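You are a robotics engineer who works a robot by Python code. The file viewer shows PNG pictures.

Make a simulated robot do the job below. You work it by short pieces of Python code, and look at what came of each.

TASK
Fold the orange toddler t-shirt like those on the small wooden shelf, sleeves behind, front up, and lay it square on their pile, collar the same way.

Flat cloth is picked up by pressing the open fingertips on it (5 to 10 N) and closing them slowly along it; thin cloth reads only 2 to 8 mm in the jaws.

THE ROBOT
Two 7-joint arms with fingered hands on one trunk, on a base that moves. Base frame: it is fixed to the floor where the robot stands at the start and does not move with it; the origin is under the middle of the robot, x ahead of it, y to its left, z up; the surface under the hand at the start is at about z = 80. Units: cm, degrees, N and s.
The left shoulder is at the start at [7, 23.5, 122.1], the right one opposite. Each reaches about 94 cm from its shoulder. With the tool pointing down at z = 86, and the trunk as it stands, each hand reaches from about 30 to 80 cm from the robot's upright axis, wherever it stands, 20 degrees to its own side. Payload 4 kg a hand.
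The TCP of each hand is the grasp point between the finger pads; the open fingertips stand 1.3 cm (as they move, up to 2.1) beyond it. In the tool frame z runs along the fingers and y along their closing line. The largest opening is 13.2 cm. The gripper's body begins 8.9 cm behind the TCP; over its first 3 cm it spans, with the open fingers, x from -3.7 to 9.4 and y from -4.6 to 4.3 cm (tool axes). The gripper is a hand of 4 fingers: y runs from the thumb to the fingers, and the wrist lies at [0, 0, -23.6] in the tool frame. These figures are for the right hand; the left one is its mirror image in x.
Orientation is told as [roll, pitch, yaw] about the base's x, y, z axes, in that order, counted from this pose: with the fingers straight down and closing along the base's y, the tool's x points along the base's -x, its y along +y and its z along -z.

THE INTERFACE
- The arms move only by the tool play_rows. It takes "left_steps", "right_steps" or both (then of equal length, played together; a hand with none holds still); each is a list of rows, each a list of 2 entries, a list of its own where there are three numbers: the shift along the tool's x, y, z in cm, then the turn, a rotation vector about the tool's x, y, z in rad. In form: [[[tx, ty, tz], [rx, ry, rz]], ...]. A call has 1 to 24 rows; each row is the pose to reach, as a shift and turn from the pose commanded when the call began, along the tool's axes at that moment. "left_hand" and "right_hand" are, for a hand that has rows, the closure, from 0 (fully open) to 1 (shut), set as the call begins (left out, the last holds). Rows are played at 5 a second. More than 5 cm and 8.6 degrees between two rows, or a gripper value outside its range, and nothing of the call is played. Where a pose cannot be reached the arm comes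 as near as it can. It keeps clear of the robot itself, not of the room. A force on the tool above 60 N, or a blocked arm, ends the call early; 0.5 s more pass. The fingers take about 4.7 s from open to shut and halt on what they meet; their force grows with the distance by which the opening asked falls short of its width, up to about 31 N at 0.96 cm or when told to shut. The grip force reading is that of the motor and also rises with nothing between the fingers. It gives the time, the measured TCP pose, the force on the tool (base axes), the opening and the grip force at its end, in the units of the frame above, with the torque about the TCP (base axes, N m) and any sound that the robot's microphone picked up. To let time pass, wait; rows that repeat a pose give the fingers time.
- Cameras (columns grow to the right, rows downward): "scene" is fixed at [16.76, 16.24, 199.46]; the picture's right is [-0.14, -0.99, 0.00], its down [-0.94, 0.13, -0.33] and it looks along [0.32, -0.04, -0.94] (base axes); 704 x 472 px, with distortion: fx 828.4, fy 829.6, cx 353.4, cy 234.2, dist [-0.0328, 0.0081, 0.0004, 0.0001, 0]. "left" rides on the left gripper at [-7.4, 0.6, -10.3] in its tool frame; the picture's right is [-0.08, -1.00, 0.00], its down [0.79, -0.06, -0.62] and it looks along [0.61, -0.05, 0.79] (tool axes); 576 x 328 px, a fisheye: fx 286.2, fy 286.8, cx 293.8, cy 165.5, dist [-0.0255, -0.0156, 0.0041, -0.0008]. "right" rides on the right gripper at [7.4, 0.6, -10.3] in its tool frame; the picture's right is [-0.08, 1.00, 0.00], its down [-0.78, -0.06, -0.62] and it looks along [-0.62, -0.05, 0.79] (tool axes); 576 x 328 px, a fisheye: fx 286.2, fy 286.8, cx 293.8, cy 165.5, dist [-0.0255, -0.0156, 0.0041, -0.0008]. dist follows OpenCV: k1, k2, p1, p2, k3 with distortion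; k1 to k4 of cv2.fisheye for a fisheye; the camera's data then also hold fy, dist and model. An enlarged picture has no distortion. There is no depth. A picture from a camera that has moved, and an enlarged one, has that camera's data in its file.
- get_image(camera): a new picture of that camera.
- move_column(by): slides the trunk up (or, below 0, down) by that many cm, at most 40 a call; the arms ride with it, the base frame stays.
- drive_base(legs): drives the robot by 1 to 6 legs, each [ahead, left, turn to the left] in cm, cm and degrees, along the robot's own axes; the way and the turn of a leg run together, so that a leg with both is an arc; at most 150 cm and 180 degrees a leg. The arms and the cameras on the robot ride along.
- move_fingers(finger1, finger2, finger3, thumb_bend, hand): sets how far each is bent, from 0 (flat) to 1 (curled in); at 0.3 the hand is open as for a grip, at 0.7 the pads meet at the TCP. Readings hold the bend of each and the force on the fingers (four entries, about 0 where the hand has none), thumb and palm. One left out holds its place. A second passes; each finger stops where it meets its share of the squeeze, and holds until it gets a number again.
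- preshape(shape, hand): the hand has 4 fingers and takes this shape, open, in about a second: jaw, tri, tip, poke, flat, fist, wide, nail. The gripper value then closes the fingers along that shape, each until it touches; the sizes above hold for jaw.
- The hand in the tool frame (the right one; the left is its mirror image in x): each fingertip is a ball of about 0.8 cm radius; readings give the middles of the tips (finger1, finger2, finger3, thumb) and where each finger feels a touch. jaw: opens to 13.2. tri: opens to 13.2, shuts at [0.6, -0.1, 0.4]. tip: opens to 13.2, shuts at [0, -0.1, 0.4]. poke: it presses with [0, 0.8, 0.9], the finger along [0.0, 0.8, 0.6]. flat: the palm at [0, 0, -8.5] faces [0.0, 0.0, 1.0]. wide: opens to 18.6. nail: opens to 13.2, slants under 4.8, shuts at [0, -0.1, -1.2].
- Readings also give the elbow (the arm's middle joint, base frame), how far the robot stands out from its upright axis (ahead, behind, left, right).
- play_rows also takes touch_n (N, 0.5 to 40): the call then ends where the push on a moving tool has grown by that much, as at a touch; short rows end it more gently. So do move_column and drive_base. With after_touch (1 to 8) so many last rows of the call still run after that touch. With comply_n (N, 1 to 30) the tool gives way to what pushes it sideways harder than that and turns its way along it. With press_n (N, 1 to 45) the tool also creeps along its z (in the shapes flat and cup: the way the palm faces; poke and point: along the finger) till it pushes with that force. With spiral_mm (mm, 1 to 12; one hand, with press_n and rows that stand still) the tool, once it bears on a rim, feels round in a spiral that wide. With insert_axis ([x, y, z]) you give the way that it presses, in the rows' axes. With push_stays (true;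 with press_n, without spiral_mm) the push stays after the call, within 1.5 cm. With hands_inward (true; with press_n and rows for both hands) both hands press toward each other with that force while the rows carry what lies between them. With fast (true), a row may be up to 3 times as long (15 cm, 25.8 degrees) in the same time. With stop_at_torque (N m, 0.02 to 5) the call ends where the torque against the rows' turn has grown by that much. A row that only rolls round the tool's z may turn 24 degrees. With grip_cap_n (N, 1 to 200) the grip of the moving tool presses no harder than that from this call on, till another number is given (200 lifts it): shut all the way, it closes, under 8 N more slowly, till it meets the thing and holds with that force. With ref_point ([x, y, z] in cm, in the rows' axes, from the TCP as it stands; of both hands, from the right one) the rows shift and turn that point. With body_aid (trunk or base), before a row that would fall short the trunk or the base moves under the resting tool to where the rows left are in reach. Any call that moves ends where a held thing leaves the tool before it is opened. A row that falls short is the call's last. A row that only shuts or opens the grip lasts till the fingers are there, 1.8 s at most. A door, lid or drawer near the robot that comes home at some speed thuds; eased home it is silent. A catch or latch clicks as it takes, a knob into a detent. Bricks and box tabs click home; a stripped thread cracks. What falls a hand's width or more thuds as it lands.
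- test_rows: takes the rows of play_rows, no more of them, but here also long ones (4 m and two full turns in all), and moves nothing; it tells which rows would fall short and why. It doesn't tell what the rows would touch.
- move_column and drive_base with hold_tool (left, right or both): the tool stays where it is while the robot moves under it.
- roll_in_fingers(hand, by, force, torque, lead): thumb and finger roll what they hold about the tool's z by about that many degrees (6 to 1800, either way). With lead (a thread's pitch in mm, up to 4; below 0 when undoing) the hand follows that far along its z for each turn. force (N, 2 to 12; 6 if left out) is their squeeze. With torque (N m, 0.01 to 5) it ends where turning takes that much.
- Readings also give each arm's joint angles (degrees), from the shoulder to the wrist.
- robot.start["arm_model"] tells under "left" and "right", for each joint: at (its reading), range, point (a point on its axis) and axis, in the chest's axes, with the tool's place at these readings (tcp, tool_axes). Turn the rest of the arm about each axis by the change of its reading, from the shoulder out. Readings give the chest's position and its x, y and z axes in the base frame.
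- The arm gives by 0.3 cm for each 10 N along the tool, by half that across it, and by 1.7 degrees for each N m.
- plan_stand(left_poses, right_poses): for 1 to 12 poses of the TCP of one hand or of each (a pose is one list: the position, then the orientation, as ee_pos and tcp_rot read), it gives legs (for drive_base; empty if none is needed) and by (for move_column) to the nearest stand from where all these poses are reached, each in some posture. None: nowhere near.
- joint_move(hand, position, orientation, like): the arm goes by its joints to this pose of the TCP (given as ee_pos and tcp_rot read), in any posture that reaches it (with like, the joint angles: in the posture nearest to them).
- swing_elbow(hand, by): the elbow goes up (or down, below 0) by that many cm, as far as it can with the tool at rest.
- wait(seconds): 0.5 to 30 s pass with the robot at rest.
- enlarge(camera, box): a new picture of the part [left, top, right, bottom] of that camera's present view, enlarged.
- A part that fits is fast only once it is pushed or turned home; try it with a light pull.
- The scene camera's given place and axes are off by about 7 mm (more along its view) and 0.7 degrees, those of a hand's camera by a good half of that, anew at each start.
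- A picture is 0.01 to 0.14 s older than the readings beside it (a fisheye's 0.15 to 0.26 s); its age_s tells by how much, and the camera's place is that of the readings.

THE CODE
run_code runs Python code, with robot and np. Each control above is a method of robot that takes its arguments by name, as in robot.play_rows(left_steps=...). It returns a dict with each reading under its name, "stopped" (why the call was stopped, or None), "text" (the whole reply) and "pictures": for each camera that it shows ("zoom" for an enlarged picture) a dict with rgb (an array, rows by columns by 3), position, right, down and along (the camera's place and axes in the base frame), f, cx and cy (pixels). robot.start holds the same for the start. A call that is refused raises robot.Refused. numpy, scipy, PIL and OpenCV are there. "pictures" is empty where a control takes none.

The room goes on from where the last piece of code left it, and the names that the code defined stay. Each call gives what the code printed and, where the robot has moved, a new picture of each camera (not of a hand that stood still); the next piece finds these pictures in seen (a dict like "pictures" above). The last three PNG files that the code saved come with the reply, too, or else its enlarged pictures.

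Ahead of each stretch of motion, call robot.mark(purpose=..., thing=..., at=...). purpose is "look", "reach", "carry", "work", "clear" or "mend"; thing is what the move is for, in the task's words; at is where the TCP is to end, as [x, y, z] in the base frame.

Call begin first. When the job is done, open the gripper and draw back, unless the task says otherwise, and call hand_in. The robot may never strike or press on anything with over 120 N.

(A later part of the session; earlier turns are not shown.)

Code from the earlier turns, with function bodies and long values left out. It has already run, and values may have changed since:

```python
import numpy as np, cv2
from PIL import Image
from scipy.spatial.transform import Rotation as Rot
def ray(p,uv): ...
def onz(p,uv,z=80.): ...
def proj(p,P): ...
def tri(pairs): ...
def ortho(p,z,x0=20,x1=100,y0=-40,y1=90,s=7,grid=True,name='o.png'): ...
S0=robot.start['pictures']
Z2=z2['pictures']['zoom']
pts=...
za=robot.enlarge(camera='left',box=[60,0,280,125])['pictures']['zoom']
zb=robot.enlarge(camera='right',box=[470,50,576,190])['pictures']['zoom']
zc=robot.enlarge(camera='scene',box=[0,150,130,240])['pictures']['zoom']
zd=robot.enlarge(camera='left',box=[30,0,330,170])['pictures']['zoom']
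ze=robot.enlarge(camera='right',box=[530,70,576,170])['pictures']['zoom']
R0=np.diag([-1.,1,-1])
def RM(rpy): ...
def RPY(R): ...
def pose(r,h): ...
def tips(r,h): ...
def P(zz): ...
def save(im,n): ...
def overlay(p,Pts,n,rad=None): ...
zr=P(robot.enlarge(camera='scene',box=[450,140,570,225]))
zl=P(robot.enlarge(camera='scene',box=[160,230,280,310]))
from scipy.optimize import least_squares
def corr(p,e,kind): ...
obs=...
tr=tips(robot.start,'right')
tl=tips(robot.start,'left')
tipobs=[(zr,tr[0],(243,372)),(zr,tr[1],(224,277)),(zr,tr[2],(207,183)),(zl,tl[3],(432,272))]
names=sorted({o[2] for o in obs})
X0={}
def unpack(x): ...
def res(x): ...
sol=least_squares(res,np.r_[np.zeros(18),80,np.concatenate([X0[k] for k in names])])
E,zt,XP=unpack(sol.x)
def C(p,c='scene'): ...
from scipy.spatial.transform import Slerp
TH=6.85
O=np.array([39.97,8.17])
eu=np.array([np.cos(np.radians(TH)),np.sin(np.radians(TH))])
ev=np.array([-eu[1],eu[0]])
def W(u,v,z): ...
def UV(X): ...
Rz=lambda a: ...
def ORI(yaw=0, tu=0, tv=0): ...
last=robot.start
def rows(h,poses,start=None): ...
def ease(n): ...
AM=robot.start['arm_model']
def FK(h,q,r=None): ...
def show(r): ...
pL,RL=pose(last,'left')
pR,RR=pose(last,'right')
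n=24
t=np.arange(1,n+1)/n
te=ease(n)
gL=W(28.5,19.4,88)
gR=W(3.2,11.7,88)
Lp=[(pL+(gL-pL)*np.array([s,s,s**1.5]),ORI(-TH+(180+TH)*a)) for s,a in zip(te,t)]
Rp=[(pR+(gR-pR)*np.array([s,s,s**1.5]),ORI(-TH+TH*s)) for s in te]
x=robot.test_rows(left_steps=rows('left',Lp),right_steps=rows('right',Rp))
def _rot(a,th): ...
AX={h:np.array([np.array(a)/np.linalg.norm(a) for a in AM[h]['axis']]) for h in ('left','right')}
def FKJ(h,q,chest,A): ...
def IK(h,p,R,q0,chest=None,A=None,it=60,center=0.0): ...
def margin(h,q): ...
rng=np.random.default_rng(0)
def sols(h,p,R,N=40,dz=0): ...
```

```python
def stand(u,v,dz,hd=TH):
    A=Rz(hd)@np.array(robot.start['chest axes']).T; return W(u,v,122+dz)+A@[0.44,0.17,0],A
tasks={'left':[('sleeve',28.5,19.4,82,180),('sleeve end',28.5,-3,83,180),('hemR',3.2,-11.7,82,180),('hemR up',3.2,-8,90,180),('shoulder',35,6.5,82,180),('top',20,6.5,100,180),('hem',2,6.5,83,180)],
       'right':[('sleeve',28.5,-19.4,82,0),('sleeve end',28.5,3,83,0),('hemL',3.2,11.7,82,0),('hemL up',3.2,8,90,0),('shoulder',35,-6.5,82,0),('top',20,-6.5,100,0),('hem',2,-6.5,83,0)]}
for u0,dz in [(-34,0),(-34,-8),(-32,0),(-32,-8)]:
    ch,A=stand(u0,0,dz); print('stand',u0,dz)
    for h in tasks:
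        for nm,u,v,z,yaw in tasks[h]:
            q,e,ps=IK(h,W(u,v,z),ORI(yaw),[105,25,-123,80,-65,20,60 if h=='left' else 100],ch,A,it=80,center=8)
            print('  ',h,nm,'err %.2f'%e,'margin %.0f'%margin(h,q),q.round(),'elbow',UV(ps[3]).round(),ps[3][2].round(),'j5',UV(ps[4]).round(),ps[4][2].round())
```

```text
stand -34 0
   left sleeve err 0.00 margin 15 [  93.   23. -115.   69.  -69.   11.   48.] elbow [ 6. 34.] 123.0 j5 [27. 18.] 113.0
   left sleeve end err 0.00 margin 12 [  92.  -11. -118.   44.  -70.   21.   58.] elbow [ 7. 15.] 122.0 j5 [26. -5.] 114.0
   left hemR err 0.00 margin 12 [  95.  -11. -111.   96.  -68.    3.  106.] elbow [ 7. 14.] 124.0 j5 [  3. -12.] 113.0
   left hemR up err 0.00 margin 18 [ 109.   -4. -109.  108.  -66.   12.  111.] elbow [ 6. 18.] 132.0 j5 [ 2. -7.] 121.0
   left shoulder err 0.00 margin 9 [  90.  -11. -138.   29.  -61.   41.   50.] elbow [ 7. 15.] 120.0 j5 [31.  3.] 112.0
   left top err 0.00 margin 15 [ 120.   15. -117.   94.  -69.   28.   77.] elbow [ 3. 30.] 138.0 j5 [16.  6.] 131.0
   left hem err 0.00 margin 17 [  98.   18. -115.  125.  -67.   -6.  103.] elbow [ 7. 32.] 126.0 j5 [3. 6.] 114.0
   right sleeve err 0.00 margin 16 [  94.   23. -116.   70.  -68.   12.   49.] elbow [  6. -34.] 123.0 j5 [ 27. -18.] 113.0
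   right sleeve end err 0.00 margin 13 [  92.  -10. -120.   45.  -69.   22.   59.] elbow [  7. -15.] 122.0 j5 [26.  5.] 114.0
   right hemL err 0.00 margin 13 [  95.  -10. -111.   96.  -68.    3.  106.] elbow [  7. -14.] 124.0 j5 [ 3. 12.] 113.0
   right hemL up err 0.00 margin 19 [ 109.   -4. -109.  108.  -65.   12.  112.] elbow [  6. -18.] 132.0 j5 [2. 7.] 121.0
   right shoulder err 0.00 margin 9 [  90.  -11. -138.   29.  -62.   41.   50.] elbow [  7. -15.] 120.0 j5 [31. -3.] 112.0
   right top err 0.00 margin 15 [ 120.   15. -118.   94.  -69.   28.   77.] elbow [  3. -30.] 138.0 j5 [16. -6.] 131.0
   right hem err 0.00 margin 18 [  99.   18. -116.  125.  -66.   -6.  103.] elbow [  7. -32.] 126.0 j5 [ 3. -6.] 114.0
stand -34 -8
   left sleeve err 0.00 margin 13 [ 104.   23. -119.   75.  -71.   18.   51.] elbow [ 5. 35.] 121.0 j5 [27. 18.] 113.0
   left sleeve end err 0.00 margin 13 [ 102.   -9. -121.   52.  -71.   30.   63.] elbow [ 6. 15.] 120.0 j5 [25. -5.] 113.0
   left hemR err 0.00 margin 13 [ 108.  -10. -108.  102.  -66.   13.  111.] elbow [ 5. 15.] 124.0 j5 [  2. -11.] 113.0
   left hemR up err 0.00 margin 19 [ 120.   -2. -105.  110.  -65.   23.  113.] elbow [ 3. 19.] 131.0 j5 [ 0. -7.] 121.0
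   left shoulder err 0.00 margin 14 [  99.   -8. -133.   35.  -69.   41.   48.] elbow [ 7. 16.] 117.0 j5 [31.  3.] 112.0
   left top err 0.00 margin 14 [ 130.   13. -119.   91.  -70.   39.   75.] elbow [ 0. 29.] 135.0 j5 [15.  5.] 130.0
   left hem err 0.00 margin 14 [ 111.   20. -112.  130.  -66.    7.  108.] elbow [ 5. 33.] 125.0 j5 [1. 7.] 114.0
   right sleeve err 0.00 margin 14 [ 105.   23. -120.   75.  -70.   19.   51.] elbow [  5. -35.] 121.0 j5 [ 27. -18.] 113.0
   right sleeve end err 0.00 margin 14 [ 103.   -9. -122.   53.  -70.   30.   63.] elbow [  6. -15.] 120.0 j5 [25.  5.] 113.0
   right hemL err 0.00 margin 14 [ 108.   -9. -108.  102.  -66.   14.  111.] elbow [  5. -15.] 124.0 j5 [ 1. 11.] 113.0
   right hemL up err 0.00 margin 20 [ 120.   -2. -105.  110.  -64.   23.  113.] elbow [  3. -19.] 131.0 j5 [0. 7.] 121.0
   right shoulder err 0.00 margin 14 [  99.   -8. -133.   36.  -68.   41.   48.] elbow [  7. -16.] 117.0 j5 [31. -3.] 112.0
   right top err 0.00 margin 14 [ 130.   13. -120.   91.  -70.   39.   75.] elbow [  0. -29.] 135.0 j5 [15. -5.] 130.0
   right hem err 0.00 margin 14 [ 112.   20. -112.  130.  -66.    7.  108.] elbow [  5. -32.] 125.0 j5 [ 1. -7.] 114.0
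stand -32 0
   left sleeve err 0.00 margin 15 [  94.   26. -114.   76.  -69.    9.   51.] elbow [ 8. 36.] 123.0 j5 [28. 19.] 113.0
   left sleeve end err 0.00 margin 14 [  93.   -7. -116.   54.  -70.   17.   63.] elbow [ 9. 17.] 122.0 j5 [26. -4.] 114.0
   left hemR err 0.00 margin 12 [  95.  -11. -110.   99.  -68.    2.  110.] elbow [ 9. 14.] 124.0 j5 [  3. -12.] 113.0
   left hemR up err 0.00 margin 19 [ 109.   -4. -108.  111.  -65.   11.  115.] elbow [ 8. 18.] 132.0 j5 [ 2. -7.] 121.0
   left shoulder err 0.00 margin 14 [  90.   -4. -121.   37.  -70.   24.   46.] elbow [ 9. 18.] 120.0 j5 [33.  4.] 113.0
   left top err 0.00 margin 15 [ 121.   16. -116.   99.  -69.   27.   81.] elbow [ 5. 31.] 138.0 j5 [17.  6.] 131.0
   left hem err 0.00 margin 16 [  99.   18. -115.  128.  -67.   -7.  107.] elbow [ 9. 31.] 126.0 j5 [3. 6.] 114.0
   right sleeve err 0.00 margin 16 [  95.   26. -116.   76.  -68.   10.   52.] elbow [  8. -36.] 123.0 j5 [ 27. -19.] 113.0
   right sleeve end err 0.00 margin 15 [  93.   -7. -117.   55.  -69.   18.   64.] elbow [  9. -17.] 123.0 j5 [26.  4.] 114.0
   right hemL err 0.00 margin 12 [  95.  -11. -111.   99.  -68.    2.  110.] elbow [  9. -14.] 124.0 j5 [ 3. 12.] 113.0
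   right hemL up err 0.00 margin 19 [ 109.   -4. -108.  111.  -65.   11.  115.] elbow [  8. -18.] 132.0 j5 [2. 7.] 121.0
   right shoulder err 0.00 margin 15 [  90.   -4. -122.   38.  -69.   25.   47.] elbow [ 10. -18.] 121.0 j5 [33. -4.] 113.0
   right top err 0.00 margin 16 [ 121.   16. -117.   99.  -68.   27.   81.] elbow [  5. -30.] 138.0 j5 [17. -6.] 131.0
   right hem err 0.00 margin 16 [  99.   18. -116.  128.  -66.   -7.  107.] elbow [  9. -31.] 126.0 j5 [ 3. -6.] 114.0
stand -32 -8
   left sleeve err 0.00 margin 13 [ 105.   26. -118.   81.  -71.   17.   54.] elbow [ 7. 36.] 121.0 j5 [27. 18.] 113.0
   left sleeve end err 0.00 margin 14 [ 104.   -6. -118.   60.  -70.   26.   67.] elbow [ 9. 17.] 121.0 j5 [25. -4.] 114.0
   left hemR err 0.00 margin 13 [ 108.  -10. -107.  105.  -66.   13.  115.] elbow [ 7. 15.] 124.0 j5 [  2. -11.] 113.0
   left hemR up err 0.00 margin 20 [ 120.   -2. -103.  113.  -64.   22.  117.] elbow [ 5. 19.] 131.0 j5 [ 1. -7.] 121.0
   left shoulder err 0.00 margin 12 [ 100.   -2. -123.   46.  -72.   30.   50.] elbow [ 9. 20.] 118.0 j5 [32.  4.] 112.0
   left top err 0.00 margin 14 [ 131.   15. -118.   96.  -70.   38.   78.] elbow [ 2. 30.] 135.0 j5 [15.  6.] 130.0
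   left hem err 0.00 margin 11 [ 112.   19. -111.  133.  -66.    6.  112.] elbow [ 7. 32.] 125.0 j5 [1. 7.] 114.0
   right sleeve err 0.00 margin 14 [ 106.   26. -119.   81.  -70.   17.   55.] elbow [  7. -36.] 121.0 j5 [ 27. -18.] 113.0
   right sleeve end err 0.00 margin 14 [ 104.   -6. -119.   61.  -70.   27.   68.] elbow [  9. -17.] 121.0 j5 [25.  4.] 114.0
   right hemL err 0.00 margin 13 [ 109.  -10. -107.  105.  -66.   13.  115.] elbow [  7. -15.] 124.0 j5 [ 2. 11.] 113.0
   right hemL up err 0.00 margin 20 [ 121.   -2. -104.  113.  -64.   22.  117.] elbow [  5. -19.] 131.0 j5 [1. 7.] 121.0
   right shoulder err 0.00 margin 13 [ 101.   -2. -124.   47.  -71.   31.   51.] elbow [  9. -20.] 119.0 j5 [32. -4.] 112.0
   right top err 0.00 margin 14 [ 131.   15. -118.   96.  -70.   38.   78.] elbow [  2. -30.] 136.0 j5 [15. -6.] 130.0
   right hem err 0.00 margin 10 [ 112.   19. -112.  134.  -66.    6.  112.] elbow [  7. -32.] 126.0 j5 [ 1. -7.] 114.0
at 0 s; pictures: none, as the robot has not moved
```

```python
zdl=C(zd,'left')
print('floor/wall line',UV(onz(zdl,[(372,380),(400,465),(425,535)],0)))
print('base corners',UV(onz(C(S0['left'],'left'),[(302,118),(303,140),(330,168),(425,118),(415,150)],25)))
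print('far wall base',UV(onz(C(S0['scene']),[(600,200),(704,172)],0)))
ch,A=stand(-32,0,0)
q0=np.array(robot.start['left_joint angles']); q1,e,ps=IK('left',W(28.5,19.4,88),ORI(180),[100,28,-116,80,-68,15,55],ch,A,it=80,center=8); print(q1,e)
for s in np.linspace(0,1,11):
    p,R,J,ps=FKJ('left',q0+(q1-q0)*s,ch,A); print(round(s,1),UV(p).round(),p[2].round(),'elbow',UV(ps[3]).round(),ps[3][2].round(),'wrist',UV(ps[5]).round(),ps[5][2].round())
ortho(C(S0['left'],'left'),0,-120,60,-80,140,3.5,name='floor.png');
zf=robot.enlarge(camera='left',box=[0,60,300,328])
```

```text
floor/wall line [[  8.18  92.06]
 [-26.96  94.43]
 [-69.76  96.17]]
base corners [[-34.25  23.8 ]
 [-44.07  23.7 ]
 [-58.63  12.63]
 [-34.89 -25.87]
 [-50.61 -24.46]]
far wall base [[  40.82  -71.65]
 [  41.58 -101.41]]
[ 101.91   26.28 -116.44   80.02  -70.96   14.09   53.63] 9.872535832918593e-06
0.0 [14. 35.] 109.0 elbow [-12.  47.] 144.0 wrist [14. 34.] 132.0
0.1 [13. 43.] 109.0 elbow [-18.  52.] 141.0 wrist [11. 45.] 132.0
0.2 [12. 48.] 105.0 elbow [-22.  56.] 136.0 wrist [ 8. 53.] 128.0
0.3 [12. 48.] 100.0 elbow [-24.  58.] 129.0 wrist [ 7. 57.] 122.0
0.4 [13. 45.] 94.0 elbow [-22.  58.] 122.0 wrist [ 8. 56.] 114.0
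0.5 [15. 39.] 89.0 elbow [-18.  57.] 117.0 wrist [12. 53.] 108.0
0.6 [17. 31.] 86.0 elbow [-12.  55.] 114.0 wrist [16. 46.] 105.0
0.7 [19. 24.] 85.0 elbow [-6. 52.] 114.0 wrist [21. 38.] 104.0
0.8 [21. 19.] 84.0 elbow [ 0. 47.] 116.0 wrist [24. 30.] 105.0
0.9 [24. 18.] 85.0 elbow [ 5. 42.] 121.0 wrist [27. 24.] 107.0
1.0 [28. 19.] 88.0 elbow [ 7. 36.] 127.0 wrist [28. 19.] 112.0
at 0 s; pictures: floor.png
```

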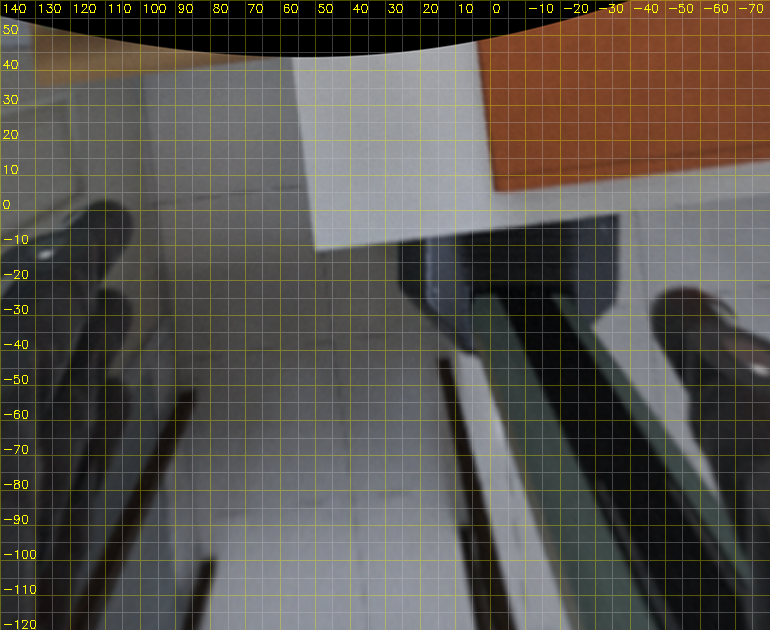

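```python
gL=W(28.5,19.4,96)
robot.mark(purpose='reach',thing='orange toddler t-shirt, left sleeve',at=gL.tolist())
last=robot.drive_base(legs=[[8.45,3.85,6.85]]); print(last['text']); D1=last['pictures']
if last['stopped'] is None:
    q1,e,ps=IK('left',gL,ORI(180),[112,28,-116,85,-68,20,58],it=80,center=8); print(q1,e)
    last=robot.joint_move(hand='left',position=gL.tolist(),orientation=RPY(ORI(180)).tolist(),like=q1.tolist()); show(last); print(last['text'])
```

```text
time_s: 1.8
left_ee_pos: [50.12, 44.65, 108.65]
left_tcp_rot: [0.1, 0.3, 7.0]
left_wrist_force: [0.1, 0.0, -0.1]
left_moment: [-0.01, 0.03, -0.01]
left_finger_gap: 13.18
left_grasp_force: 0.0
left_shape: jaw
left_bend: [0.3, 0.3, 0.3, 0.3]
left_finger forces: [0.1, 0.1, 0.0, 0.0, 0.0, 0.0]
left_fingertips: [[-2.42, 7.36, 0.47], [-0.06, 7.41, 0.5], [2.3, 7.36, 0.49], [0.0, -7.61, 0.42]]
left_joint angles: [-24.0, 134.1, 31.8, 113.5, -72.2, 35.7, -129.5]
left_elbow: [22.21, 53.9, 144.2]
right_ee_pos: [63.99, -1.32, 106.22]
right_tcp_rot: [0.0, 0.1, 7.0]
right_wrist_force: [0.1, 0.4, -0.4]
right_moment: [-0.06, 0.03, 0.0]
right_finger_gap: 13.18
right_grasp_force: 0.0
right_shape: jaw
right_bend: [0.3, 0.3, 0.3, 0.3]
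right_finger forces: [0.0, 0.0, 0.1, 0.1, 0.0, 0.0]
right_fingertips: [[2.25, 7.35, 0.51], [-0.02, 7.36, 0.52], [-2.35, 7.39, 0.56], [0.04, -7.54, 0.38]]
right_joint angles: [131.0, 21.1, -123.0, 97.2, -69.2, 35.5, 71.7]
right_elbow: [45.8, -24.71, 142.71]
trunk travel left (down, up): [-70.0, 24.0]
robot x, y, heading: [8.39, 4.36, 7.3]
stands out: [60.0, 29.0, 56.0, 41.0]
chest position: [8.95, 4.65, 122.04]
chest axes: [[0.9921, 0.1255, -0.0035], [-0.1255, 0.9921, -0.0011], [0.0033, 0.0015, 1.0]]
[ 113.19   25.12 -120.58   83.12  -72.37   23.11   55.59] 1.2312366037374036e-05
t 8.2 stopped None
left uv [28.44 19.42] z 95.92 rot [-0.1, 0.0, -173.3] F [0.0, 0.1, 0.0] gap 13.18 grip 0.1 ff [0.1, 0.0, 0.0, 0.0, 0.0, 0.0] 
   q [115.2, 25.2, -123.0, 85.3, -70.2, 24.1, 57.4] elbow [40.89, 44.81, 134.3] tips [[-2.42, 7.36, 0.47], [-0.06, 7.41, 0.5], [2.3, 7.36, 0.49], [0.0, -7.61, 0.42]]
right uv [ 22.68 -12.41] z 106.18 rot [0.1, 0.1, 7.0] F [-0.2, 0.2, -0.1] gap 13.18 grip 0.2 ff [0.0, 0.0, 0.0, 0.1, 0.0, 0.0] 
   q [131.1, 21.2, -123.0, 97.3, -69.2, 35.5, 71.7] elbow [45.69, -24.79, 142.59] tips [[2.25, 7.35, 0.51], [-0.02, 7.36, 0.52], [-2.35, 7.39, 0.56], [0.04, -7.54, 0.38]]
time_s: 8.2
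left_ee_pos: [65.89, 30.84, 95.92]
left_tcp_rot: [-0.1, 0.0, -173.3]
left_wrist_force: [0.0, 0.1, 0.0]
left_moment: [-0.02, 0.02, -0.01]
left_finger_gap: 13.18
left_grasp_force: 0.1
left_shape: jaw
left_bend: [0.3, 0.3, 0.3, 0.3]
left_finger forces: [0.1, 0.0, 0.0, 0.0, 0.0, 0.0]
left_fingertips: [[-2.42, 7.36, 0.47], [-0.06, 7.41, 0.5], [2.3, 7.36, 0.49], [0.0, -7.61, 0.42]]
left_joint angles: [115.2, 25.2, -123.0, 85.3, -70.2, 24.1, 57.4]
left_elbow: [40.89, 44.81, 134.3]
right_ee_pos: [63.97, -1.45, 106.18]
right_tcp_rot: [0.1, 0.1, 7.0]
right_wrist_force: [-0.2, 0.2, -0.1]
right_moment: [-0.03, -0.03, -0.01]
right_finger_gap: 13.18
right_grasp_force: 0.2
right_shape: jaw
right_bend: [0.3, 0.3, 0.3, 0.3]
right_finger forces: [0.0, 0.0, 0.0, 0.1, 0.0, 0.0]
right_fingertips: [[2.25, 7.35, 0.51], [-0.02, 7.36, 0.52], [-2.35, 7.39, 0.56], [0.04, -7.54, 0.38]]
right_joint angles: [131.1, 21.2, -123.0, 97.3, -69.2, 35.5, 71.7]
right_elbow: [45.69, -24.79, 142.59]
trunk travel left (down, up): [-70.0, 24.0]
robot x, y, heading: [8.37, 4.35, 7.3]
stands out: [65.0, 29.0, 44.0, 41.0]
chest position: [9.03, 4.55, 121.97]
chest axes: [[0.9921, 0.1253, -0.0041], [-0.1253, 0.9921, -0.0002], [0.004, 0.0007, 1.0]]
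at 8 s; pictures: scene, right, left
```

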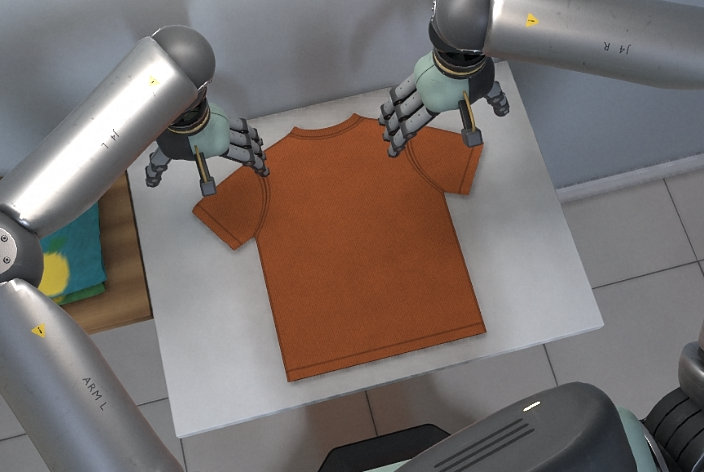

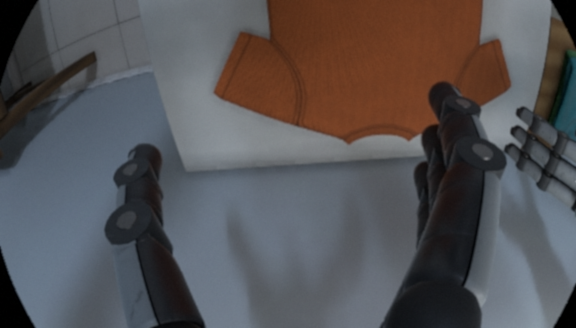

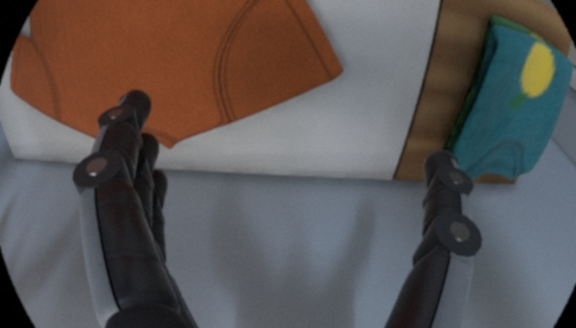

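```python
def orthoT(p,z,u0=-8,u1=46,v0=-34,v1=60,s=9,grid=True,name='o.png',marks=()):
    us=u1-np.arange(int((u1-u0)*s))/s; vs=v1-np.arange(int((v1-v0)*s))/s
    U,V=np.meshgrid(us,vs,indexing='ij'); XY=O+U.reshape(-1,1)*eu+V.reshape(-1,1)*ev
    uv=proj(p,np.c_[XY,np.full(U.size,z)]).astype(np.float32)
    im=cv2.remap(np.ascontiguousarray(p['rgb']),uv[:,0].reshape(U.shape),uv[:,1].reshape(U.shape),cv2.INTER_CUBIC)
    if grid:
        ov=im.copy()
        for x in range(int(np.ceil(u0/5)*5),int(u1)+1,5):
            r=int(round((u1-x)*s)); cv2.line(ov,(0,r),(ov.shape[1],r),(255,255,0) if x%10==0 else (220,220,220),1)
        for y in range(int(np.ceil(v0/5)*5),int(v1)+1,5):
            c=int(round((v1-y)*s)); cv2.line(ov,(c,0),(c,ov.shape[0]),(255,255,0) if y%10==0 else (220,220,220),1)
        im=cv2.addWeighted(ov,0.3,im,0.7,0)
        for x in range(int(np.ceil(u0/5)*5),int(u1)+1,5): cv2.putText(im,str(x),(2,int((u1-x)*s)-2),0,0.4,(255,255,0),1)
        for y in range(int(np.ceil(v0/5)*5),int(v1)+1,5): cv2.putText(im,str(y),(int((v1-y)*s)+2,12),0,0.4,(255,255,0),1)
    for (mu,mv) in marks: cv2.circle(im,(int(round((v1-mv)*s)),int(round((u1-mu)*s))),4,(0,255,0),1)
    if name: Image.fromarray(im).save(name)
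    return im
S1=dict(seen)
zp=P(robot.enlarge(camera='left',box=[430,5,576,195])); save(zp['rgb'],'zp.png')
zs=P(robot.enlarge(camera='scene',box=[0,170,160,340]))
a=orthoT(C(zp,'left'),83,10,46,28,62,14,name=None); b=orthoT(C(zs),83,10,46,28,62,14,name=None); save(np.hstack([a,b]),'pile.png')
mk=[UV(XP[k]) for k in names]
a=orthoT(C(S1['left'],'left'),80.3,10,46,-34,34,10,name=None,marks=mk); b=orthoT(C(S1['right'],'right'),80.3,10,46,-34,34,10,name=None,marks=mk); save(np.vstack([a,b]),'chk.png')
```

```text
at 8 s; pictures: zp.png, pile.png, chk.png
```

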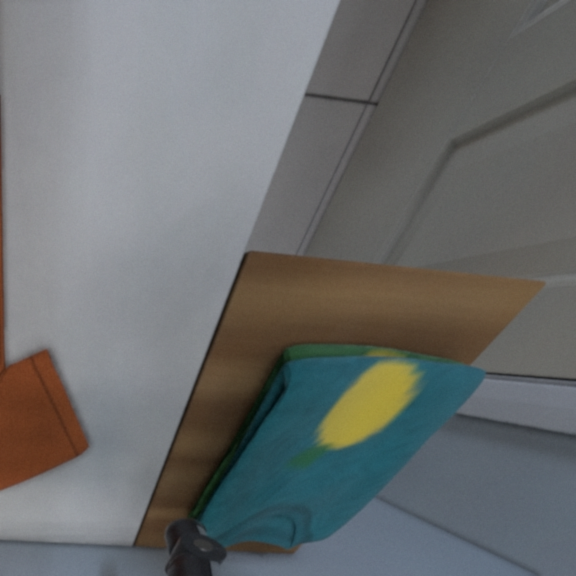

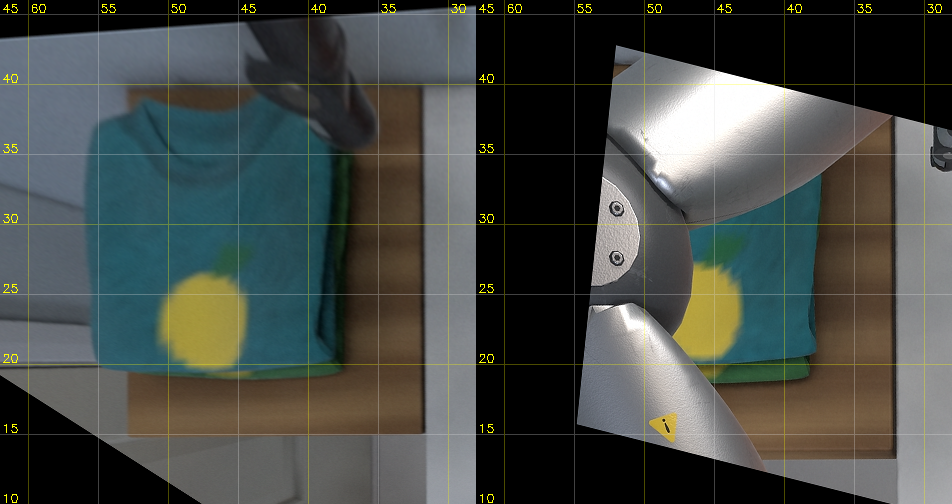

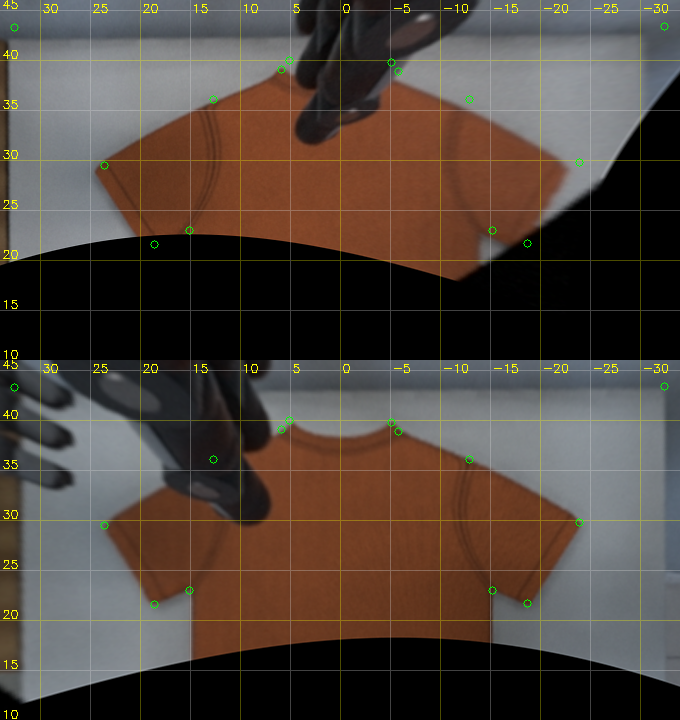

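```python
def line(p0,R0_,p1,R1,n,bow=None,e=True):
    sl=Slerp([0,1],Rot.from_matrix([R0_,R1])); ts=ease(n) if e else np.arange(1,n+1)/n
    return [(p0+(p1-p0)*s+(0 if bow is None else np.array(bow)*4*s*(1-s)),sl(s).as_matrix()) for s in ts]
def play(L=None,R=None,test=True,startL=None,startR=None,**kw):
    global last
    a={}
    if L is not None: a['left_steps']=rows('left',L,startL)
    if R is not None: a['right_steps']=rows('right',R,startR)
    if test:
        x=robot.test_rows(**a)
        if 'fall short' in x['text']: print(x['text']); raise RuntimeError('short')
    last=robot.play_rows(**a,**kw); show(last); return last
gL=W(28.3,19.5,86); gR=W(3.2,11.6,86)
robot.mark(purpose='reach',thing='orange toddler t-shirt, left sleeve and left hem corner',at=gR.tolist())
play(line(*pose(last,'left'),gL,ORI(180),13),line(*pose(last,'right'),gR,ORI(0),13,bow=[0,0,4]),left_hand=0.71,right_hand=0.71);
```

```text
t 12.0 stopped None
left uv [28.31 19.55] z 86.09 rot [0.0, -0.1, -173.0] F [0.1, 0.3, 0.0] gap 3.82 grip 0.0 ff [0.0, 0.0, 0.0, 0.1, 0.0, 0.0] 
   q [104.9, 24.6, -124.7, 83.1, -63.2, 16.5, 58.2] elbow [42.8, 44.71, 128.7] tips [[-2.28, 2.71, 0.47], [0.01, 2.78, 0.48], [2.34, 2.69, 0.5], [0.02, -2.85, 0.39]]
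right uv [ 3.12 11.62] z 86.1 rot [-0.2, 0.1, 7.0] F [0.0, 0.0, 0.0] gap 3.9 grip 0.0 ff [0.0, 0.0, 0.0, 0.0, 0.1, 0.1] 
   q [107.8, -12.2, -113.2, 105.4, -59.7, 9.9, 116.9] elbow [49.01, -3.91, 131.11] tips [[2.28, 2.71, 0.47], [0.04, 2.79, 0.47], [-2.38, 2.68, 0.57], [-0.02, -2.92, 0.35]]
at 12 s; pictures: scene, right, left
```

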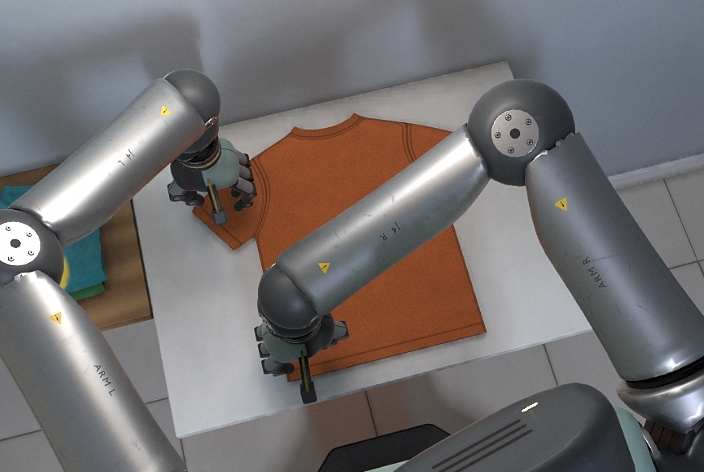

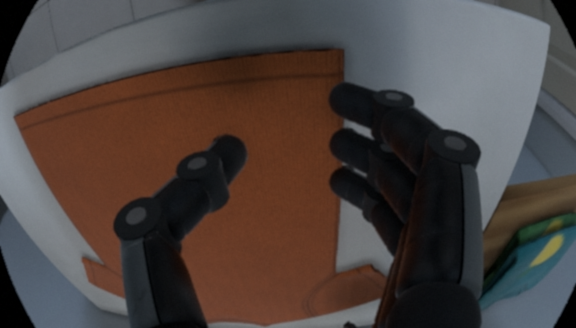

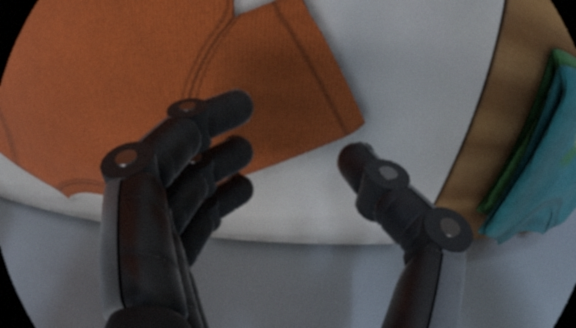

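```python
S2=dict(seen)
def tipview(h,pic,r,name):
    im=cv2.resize(np.ascontiguousarray(pic['rgb']),None,fx=2,fy=2,interpolation=cv2.INTER_CUBIC)
    im=np.clip(im.astype(float)*1.5,0,255).astype(np.uint8)
    T=tips(r,h)
    for X,uv in zip(T,proj(pic,T)): cv2.circle(im,tuple(int(round(a*2+.5)) for a in uv),int(2*0.8*pic['f']/np.linalg.norm(X-pic['position'])),(0,255,0),1)
    T2=T.copy(); T2[:,2]=80.3
    for uv in proj(pic,T2): cv2.drawMarker(im,tuple(int(round(a*2+.5)) for a in uv),(0,255,255),0,12,1)
    save(im[:, 250:950],name) if name else None
    return im[:,250:950]
save(np.hstack([tipview('left',S2['left'],last,None),tipview('right',S2['right'],last,None)]),'t.png')
print(UV(onz(S2['left'],[(364,124),(235,16)],80.3)),UV(onz(S2['right'],[(344,50),(15,116)],80.3)))
print(UV(onz(C(S2['left'],'left'),[(364,124),(235,16)],80.3)),UV(onz(C(S2['right'],'right'),[(344,50),(15,116)],80.3)))
```

```text
[[29.45 24.22]
 [23.12 15.86]] [[  0.09  14.75]
 [  0.06 -15.87]]
[[29.1  24.61]
 [22.68 16.11]] [[  0.08  14.9 ]
 [  0.04 -15.62]]
at 12 s; pictures: t.png
```

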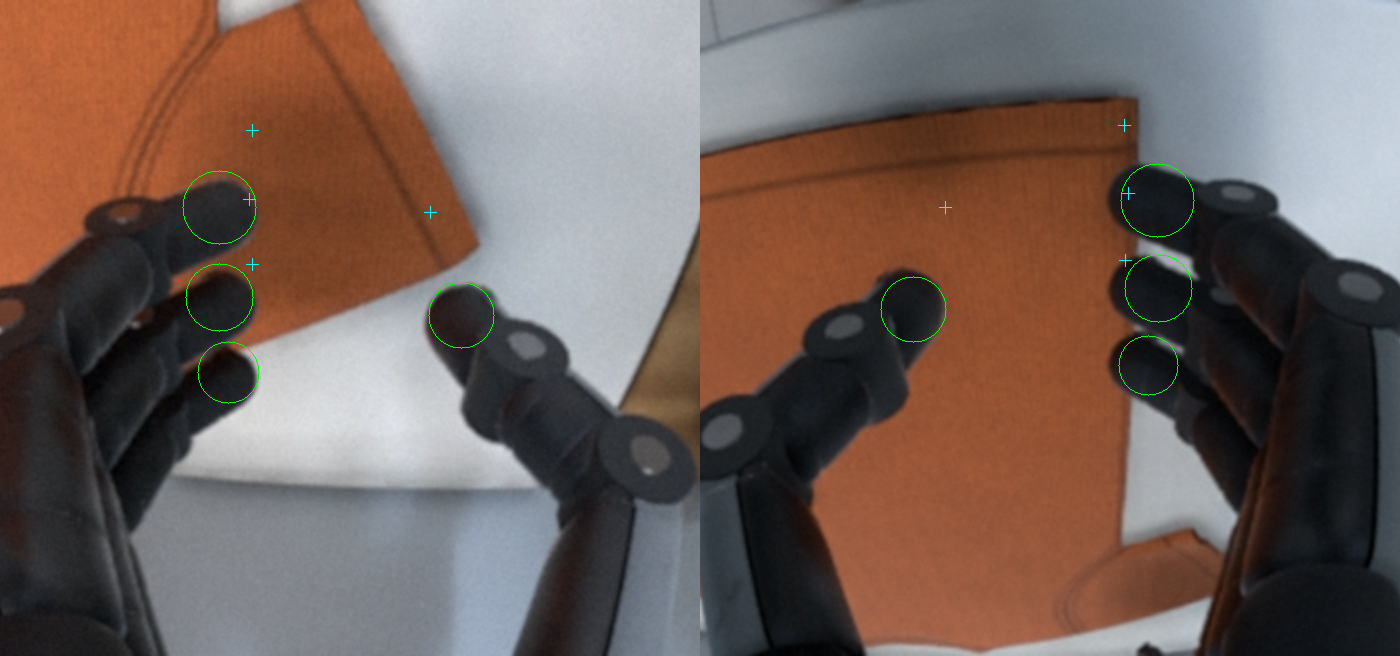

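```python
gL=W(28.3,19.8,82.4); gR=W(3.1,11.5,82.4)
robot.mark(purpose='reach',thing='orange toddler t-shirt, left sleeve and left hem corner',at=W(3.1,11.5,81.4).tolist())
play(line(*pose(last,'left'),gL,ORI(180),4),line(*pose(last,'right'),gR,ORI(0),4))
Z=[[0,0,0],[0,0,0]]
last=robot.play_rows(left_steps=[Z]*6,right_steps=[Z]*6,press_n=7); show(last); print(last['text'])
```

```text
t 13.8 stopped None
left uv [28.35 19.74] z 82.36 rot [0.0, -0.1, -173.0] F [0.2, 0.1, 0.2] gap 3.82 grip 0.0 ff [0.0, 0.1, 0.0, 0.0, 0.0, 0.1] 
   q [101.4, 23.5, -126.7, 81.1, -59.6, 14.9, 58.0] elbow [43.4, 44.29, 126.7] tips [[-2.28, 2.71, 0.47], [0.01, 2.78, 0.48], [2.34, 2.69, 0.5], [0.02, -2.85, 0.39]]
right uv [ 3.16 11.48] z 82.39 rot [0.2, 0.1, 6.4] F [0.1, 0.0, 0.1] gap 3.9 grip 0.0 ff [0.1, 0.0, 0.1, 0.0, 0.0, 0.1] 
   q [103.5, -13.2, -116.8, 103.4, -57.9, 5.9, 116.0] elbow [49.39, -3.42, 128.4] tips [[2.28, 2.71, 0.47], [0.04, 2.79, 0.47], [-2.38, 2.68, 0.57], [-0.02, -2.92, 0.35]]
t 15.5 stopped None
left uv [28.37 19.72] z 81.12 rot [-0.1, 0.0, -173.1] F [-0.9, 0.7, 7.2] gap 3.84 grip 0.1 ff [0.0, 0.1, 0.0, 0.0, 0.1, 0.0] 
   q [99.8, 23.1, -126.9, 79.8, -58.8, 14.2, 57.5] elbow [43.59, 44.0, 125.79] tips [[-2.28, 2.71, 0.47], [0.01, 2.78, 0.48], [2.34, 2.69, 0.5], [0.02, -2.86, 0.34]]
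right uv [ 3.13 11.56] z 81.86 rot [0.2, -0.1, 6.4] F [0.5, -1.4, 8.7] gap 3.82 grip 0.1 ff [0.0, 0.0, 0.0, 0.0, 0.1, 0.0] 
   q [102.7, -13.5, -117.4, 102.8, -57.7, 5.4, 115.7] elbow [49.42, -3.21, 127.89] tips [[2.28, 2.71, 0.47], [0.04, 2.79, 0.47], [-2.38, 2.68, 0.57], [-0.02, -2.92, 0.35]]
time_s: 15.5
left_ee_pos: [65.79, 31.13, 81.12]
left_tcp_rot: [-0.1, 0.0, -173.1]
left_wrist_force: [-0.9, 0.7, 7.2]
left_mean force: [-0.16, 0.13, 2.17]
left_moment: [0.02, 0.04, -0.01]
left_finger_gap: 3.84
left_grasp_force: 0.1
left_shape: jaw
left_bend: [0.59, 0.59, 0.59, 0.58]
left_finger forces: [0.0, 0.1, 0.0, 0.0, 0.1, 0.0]
left_fingertips: [[-2.28, 2.71, 0.47], [0.01, 2.78, 0.48], [2.34, 2.69, 0.5], [0.02, -2.86, 0.34]]
left_joint angles: [99.8, 23.1, -126.9, 79.8, -58.8, 14.2, 57.5]
left_elbow: [43.59, 44.0, 125.79]
right_ee_pos: [41.7, 20.02, 81.86]
right_tcp_rot: [0.2, -0.1, 6.4]
right_wrist_force: [0.5, -1.4, 8.7]
right_mean force: [0.33, -0.5, 4.83]
right_moment: [0.03, -0.03, 0.01]
right_finger_gap: 3.82
right_grasp_force: 0.1
right_shape: jaw
right_bend: [0.59, 0.59, 0.59, 0.58]
right_finger forces: [0.0, 0.0, 0.0, 0.0, 0.1, 0.0]
right_fingertips: [[2.28, 2.71, 0.47], [0.04, 2.79, 0.47], [-2.38, 2.68, 0.57], [-0.02, -2.92, 0.35]]
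right_joint angles: [102.7, -13.5, -117.4, 102.8, -57.7, 5.4, 115.7]
right_elbow: [49.42, -3.21, 127.89]
left joints allow a turn about the tool's z of: [240.0, -130.0]
right joints allow a turn about the tool's z of: [60.0, -100.0]
trunk travel left (down, up): [-70.0, 24.0]
robot x, y, heading: [8.36, 4.35, 7.3]
stands out: [66.0, 29.0, 43.0, 30.0]
chest position: [8.86, 4.6, 122.01]
chest axes: [[0.9921, 0.1254, -0.0027], [-0.1254, 0.9921, -0.0007], [0.0025, 0.0011, 1.0]]
at 16 s; pictures: scene, right, left
```

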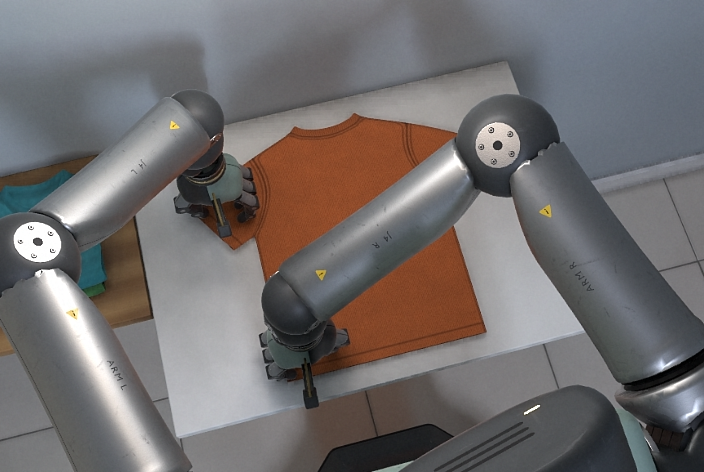

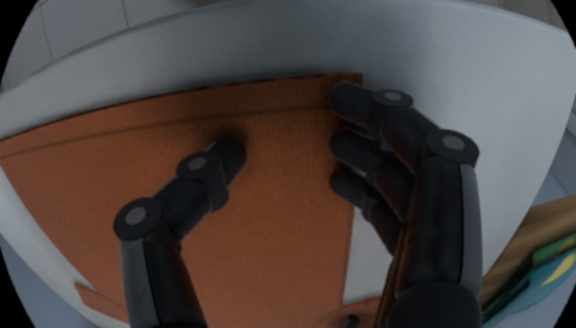

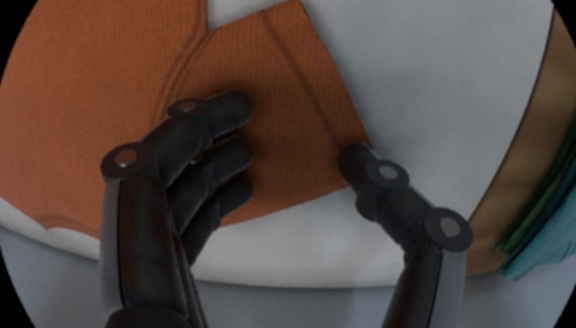

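```python
robot.mark(purpose='work',thing='orange toddler t-shirt, pinch the left side',at=W(3.1,10,81.8).tolist())
sh=[min(1,(i+1)/7)*1.5 for i in range(10)]
last=robot.play_rows(left_steps=[[[0,s,0],[0,0,0]] for s in sh],right_steps=[[[0,-s,0],[0,0,0]] for s in sh],left_hand=1,right_hand=1,press_n=7); show(last)
```

```text
t 18.0 stopped None
left uv [28.4  18.14] z 81.13 rot [-0.1, 0.0, -173.1] F [-1.1, 0.7, 7.0] gap 0.0 grip 31.1 ff [0.1, 0.0, 0.0, 0.0, 0.1, 0.0] 
   q [99.4, 21.4, -126.0, 79.3, -59.3, 14.1, 58.7] elbow [44.1, 43.11, 125.61] tips [[-2.29, -0.33, 0.36], [-0.03, 0.56, 0.61], [2.27, -0.11, 0.23], [0.01, -1.15, 0.31]]
right uv [3.14 9.98] z 81.96 rot [0.2, 0.0, 6.5] F [0.8, -0.9, 8.1] gap 0.0 grip 30.6 ff [0.1, 0.1, 0.0, 0.1, 0.0, 0.0] 
   q [103.0, -11.2, -117.6, 105.5, -57.6, 4.4, 115.6] elbow [50.0, -4.51, 128.19] tips [[2.31, -0.77, 0.02], [0.03, 0.7, 0.59], [-2.29, -0.49, 0.2], [-0.01, -1.16, 0.29]]
at 18 s; pictures: scene, right, left
```

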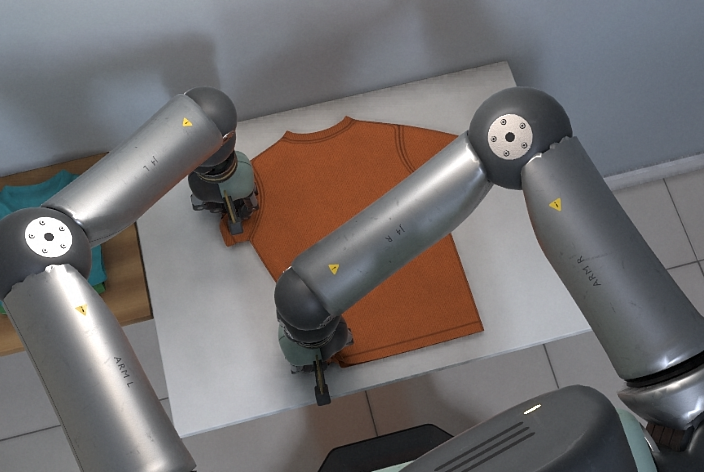

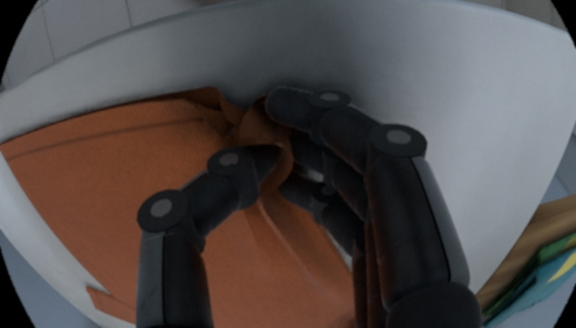

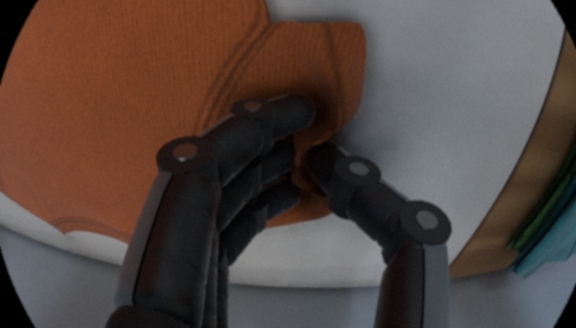

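```python
def bright(im,g=0.65): return (255*(im/255.)**g).astype(np.uint8)
a=P(robot.enlarge(camera='left',box=[220,60,400,240])); b=P(robot.enlarge(camera='right',box=[180,50,360,230]))
save(np.hstack([bright(a['rgb']),bright(b['rgb'])]),'t.png')
c=P(robot.enlarge(camera='scene',box=[170,90,510,410])); orthoT(C(c),80.3,-8,46,-32,32,12)
print(last['text'])
```

```text
time_s: 18.0
left_ee_pos: [66.0, 29.57, 81.13]
left_tcp_rot: [-0.1, 0.0, -173.1]
left_wrist_force: [-1.1, 0.7, 7.0]
left_mean force: [-0.22, -0.76, 7.3]
left_moment: [-0.01, 0.01, 0.01]
left_finger_gap: 0.0
left_grasp_force: 31.1
left_shape: jaw
left_bend: [0.75, 0.71, 0.74, 0.68]
left_finger forces: [0.1, 0.0, 0.0, 0.0, 0.1, 0.0]
left_fingertips: [[-2.29, -0.33, 0.36], [-0.03, 0.56, 0.61], [2.27, -0.11, 0.23], [0.01, -1.15, 0.31]]
left_joint angles: [99.4, 21.4, -126.0, 79.3, -59.3, 14.1, 58.7]
left_elbow: [44.1, 43.11, 125.61]
right_ee_pos: [41.9, 18.45, 81.96]
right_tcp_rot: [0.2, 0.0, 6.5]
right_wrist_force: [0.8, -0.9, 8.1]
right_mean force: [0.25, 0.74, 8.59]
right_moment: [0.01, 0.0, 0.04]
right_finger_gap: 0.0
right_grasp_force: 30.6
right_shape: jaw
right_bend: [0.77, 0.7, 0.75, 0.69]
right_finger forces: [0.1, 0.1, 0.0, 0.1, 0.0, 0.0]
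right_fingertips: [[2.31, -0.77, 0.02], [0.03, 0.7, 0.59], [-2.29, -0.49, 0.2], [-0.01, -1.16, 0.29]]
right_joint angles: [103.0, -11.2, -117.6, 105.5, -57.6, 4.4, 115.6]
right_elbow: [50.0, -4.51, 128.19]
left joints allow a turn about the tool's z of: [240.0, -120.0]
right joints allow a turn about the tool's z of: [60.0, -120.0]
trunk travel left (down, up): [-70.0, 24.0]
robot x, y, heading: [8.36, 4.34, 7.3]
stands out: [66.0, 29.0, 42.0, 30.0]
chest position: [8.87, 4.57, 122.0]
chest axes: [[0.9921, 0.1253, -0.0027], [-0.1253, 0.9921, -0.0005], [0.0026, 0.0008, 1.0]]
at 19 s; pictures: t.png, o.png
```

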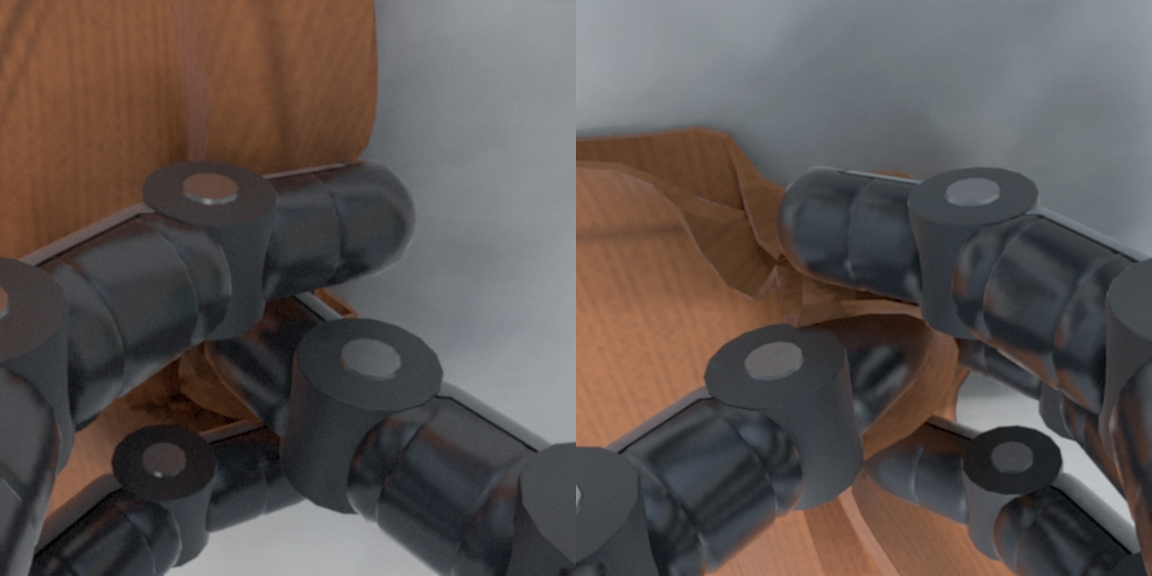

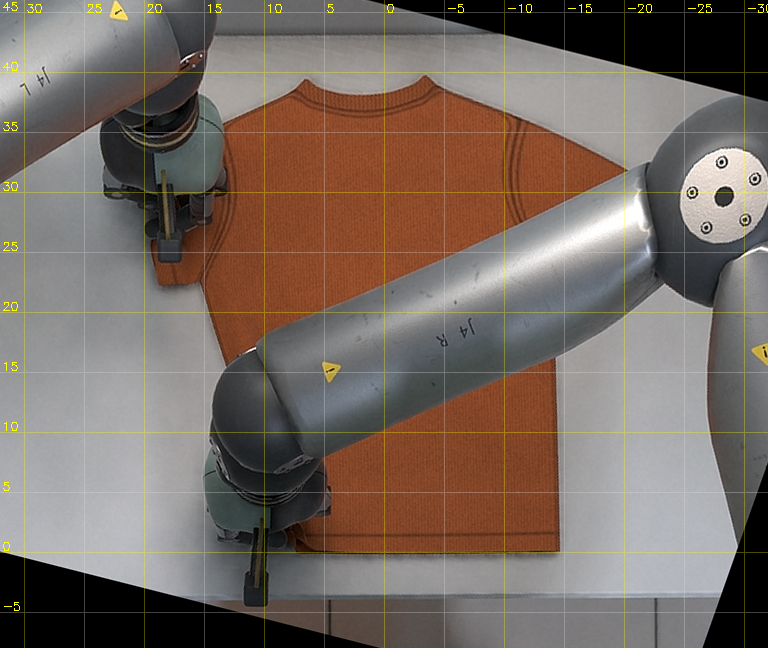

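```python
robot.mark(purpose='work',thing='orange toddler t-shirt, fold the left side in',at=W(3.1,5.5,83.4).tolist())
def arc(u,vc,z0,r,hgt,sgn,yaw,tilt,a0,a1,n,zend=0,u1=None):
    out=[]
    for a in np.linspace(a0,a1,n+1)[1:]:
        f=a/180; ar=np.radians(a)
        out.append((W(u if u1 is None else u+(u1-u)*f,vc+sgn*r*np.cos(ar),z0+hgt*np.sin(ar)+zend*f),ORI(yaw,0,-sgn*tilt*f)))
    return out
Lfull=arc(28.4,10.3,81.3,7.8,7.0,1,180,25,0,180,16,zend=1.8); Rfull=arc(3.1,7.8,82.1,2.3,2.0,1,0,35,0,180,16,zend=1.4)
print(robot.test_rows(left_steps=rows('left',Lfull),right_steps=rows('right',Rfull))['text'])
play(Lfull[:9],Rfull[:9]);
```

```text
left hand would fall short: row 16 (row 16: joint 2, 5 at its end (1 is at the shoulder); short by 1.3 cm and 2.0 degrees; no clear posture reaches the last pose from here; it does with the base 0.0 cm ahead and -10.0 to the left; it does with the tool turned by [-9.0, -11.0, -4.0] degrees about the base axes; with body_aid the robot looks for a place from which the rows are in reach)
left fingertips at the last pose, as now bent (base frame): [[65.4, 15.0, 83.6], [67.9, 13.4, 81.7], [70.0, 15.2, 83.5], [67.7, 14.6, 83.0]]
right fingertips at the last pose, as now bent (base frame): [[40.3, 12.7, 82.7], [42.3, 15.0, 83.2], [44.8, 13.8, 82.7], [42.5, 13.3, 82.5]]
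t 21.2 stopped None
left uv [28.35  8.83] z 88.88 rot [-13.9, 0.3, -173.2] F [-0.4, 0.2, -0.1] gap 0.0 grip 31.0 ff [0.1, 0.1, 0.0, 0.0, 0.0, 0.0] 
   q [105.3, -0.6, -124.8, 69.5, -75.7, 20.6, 66.0] elbow [46.6, 30.1, 129.49] tips [[-2.34, -1.43, -0.3], [0.01, 1.63, 0.99], [2.3, -1.47, -0.27], [0.05, 0.27, 0.08]]
right uv [3.14 7.3 ] z 84.55 rot [19.8, -0.2, 7.0] F [0.7, 0.1, 0.3] gap 0.0 grip 31.0 ff [0.1, 0.1, 0.0, 0.1, 0.0, 0.0] 
   q [101.4, 11.2, -117.8, 123.2, -43.5, -10.3, 105.9] elbow [52.91, -17.69, 127.5] tips [[2.27, -1.4, -0.12], [-0.03, 1.32, 0.92], [-2.3, -1.22, -0.11], [-0.01, 0.04, -0.2]]
at 21 s; pictures: scene, right, left
```

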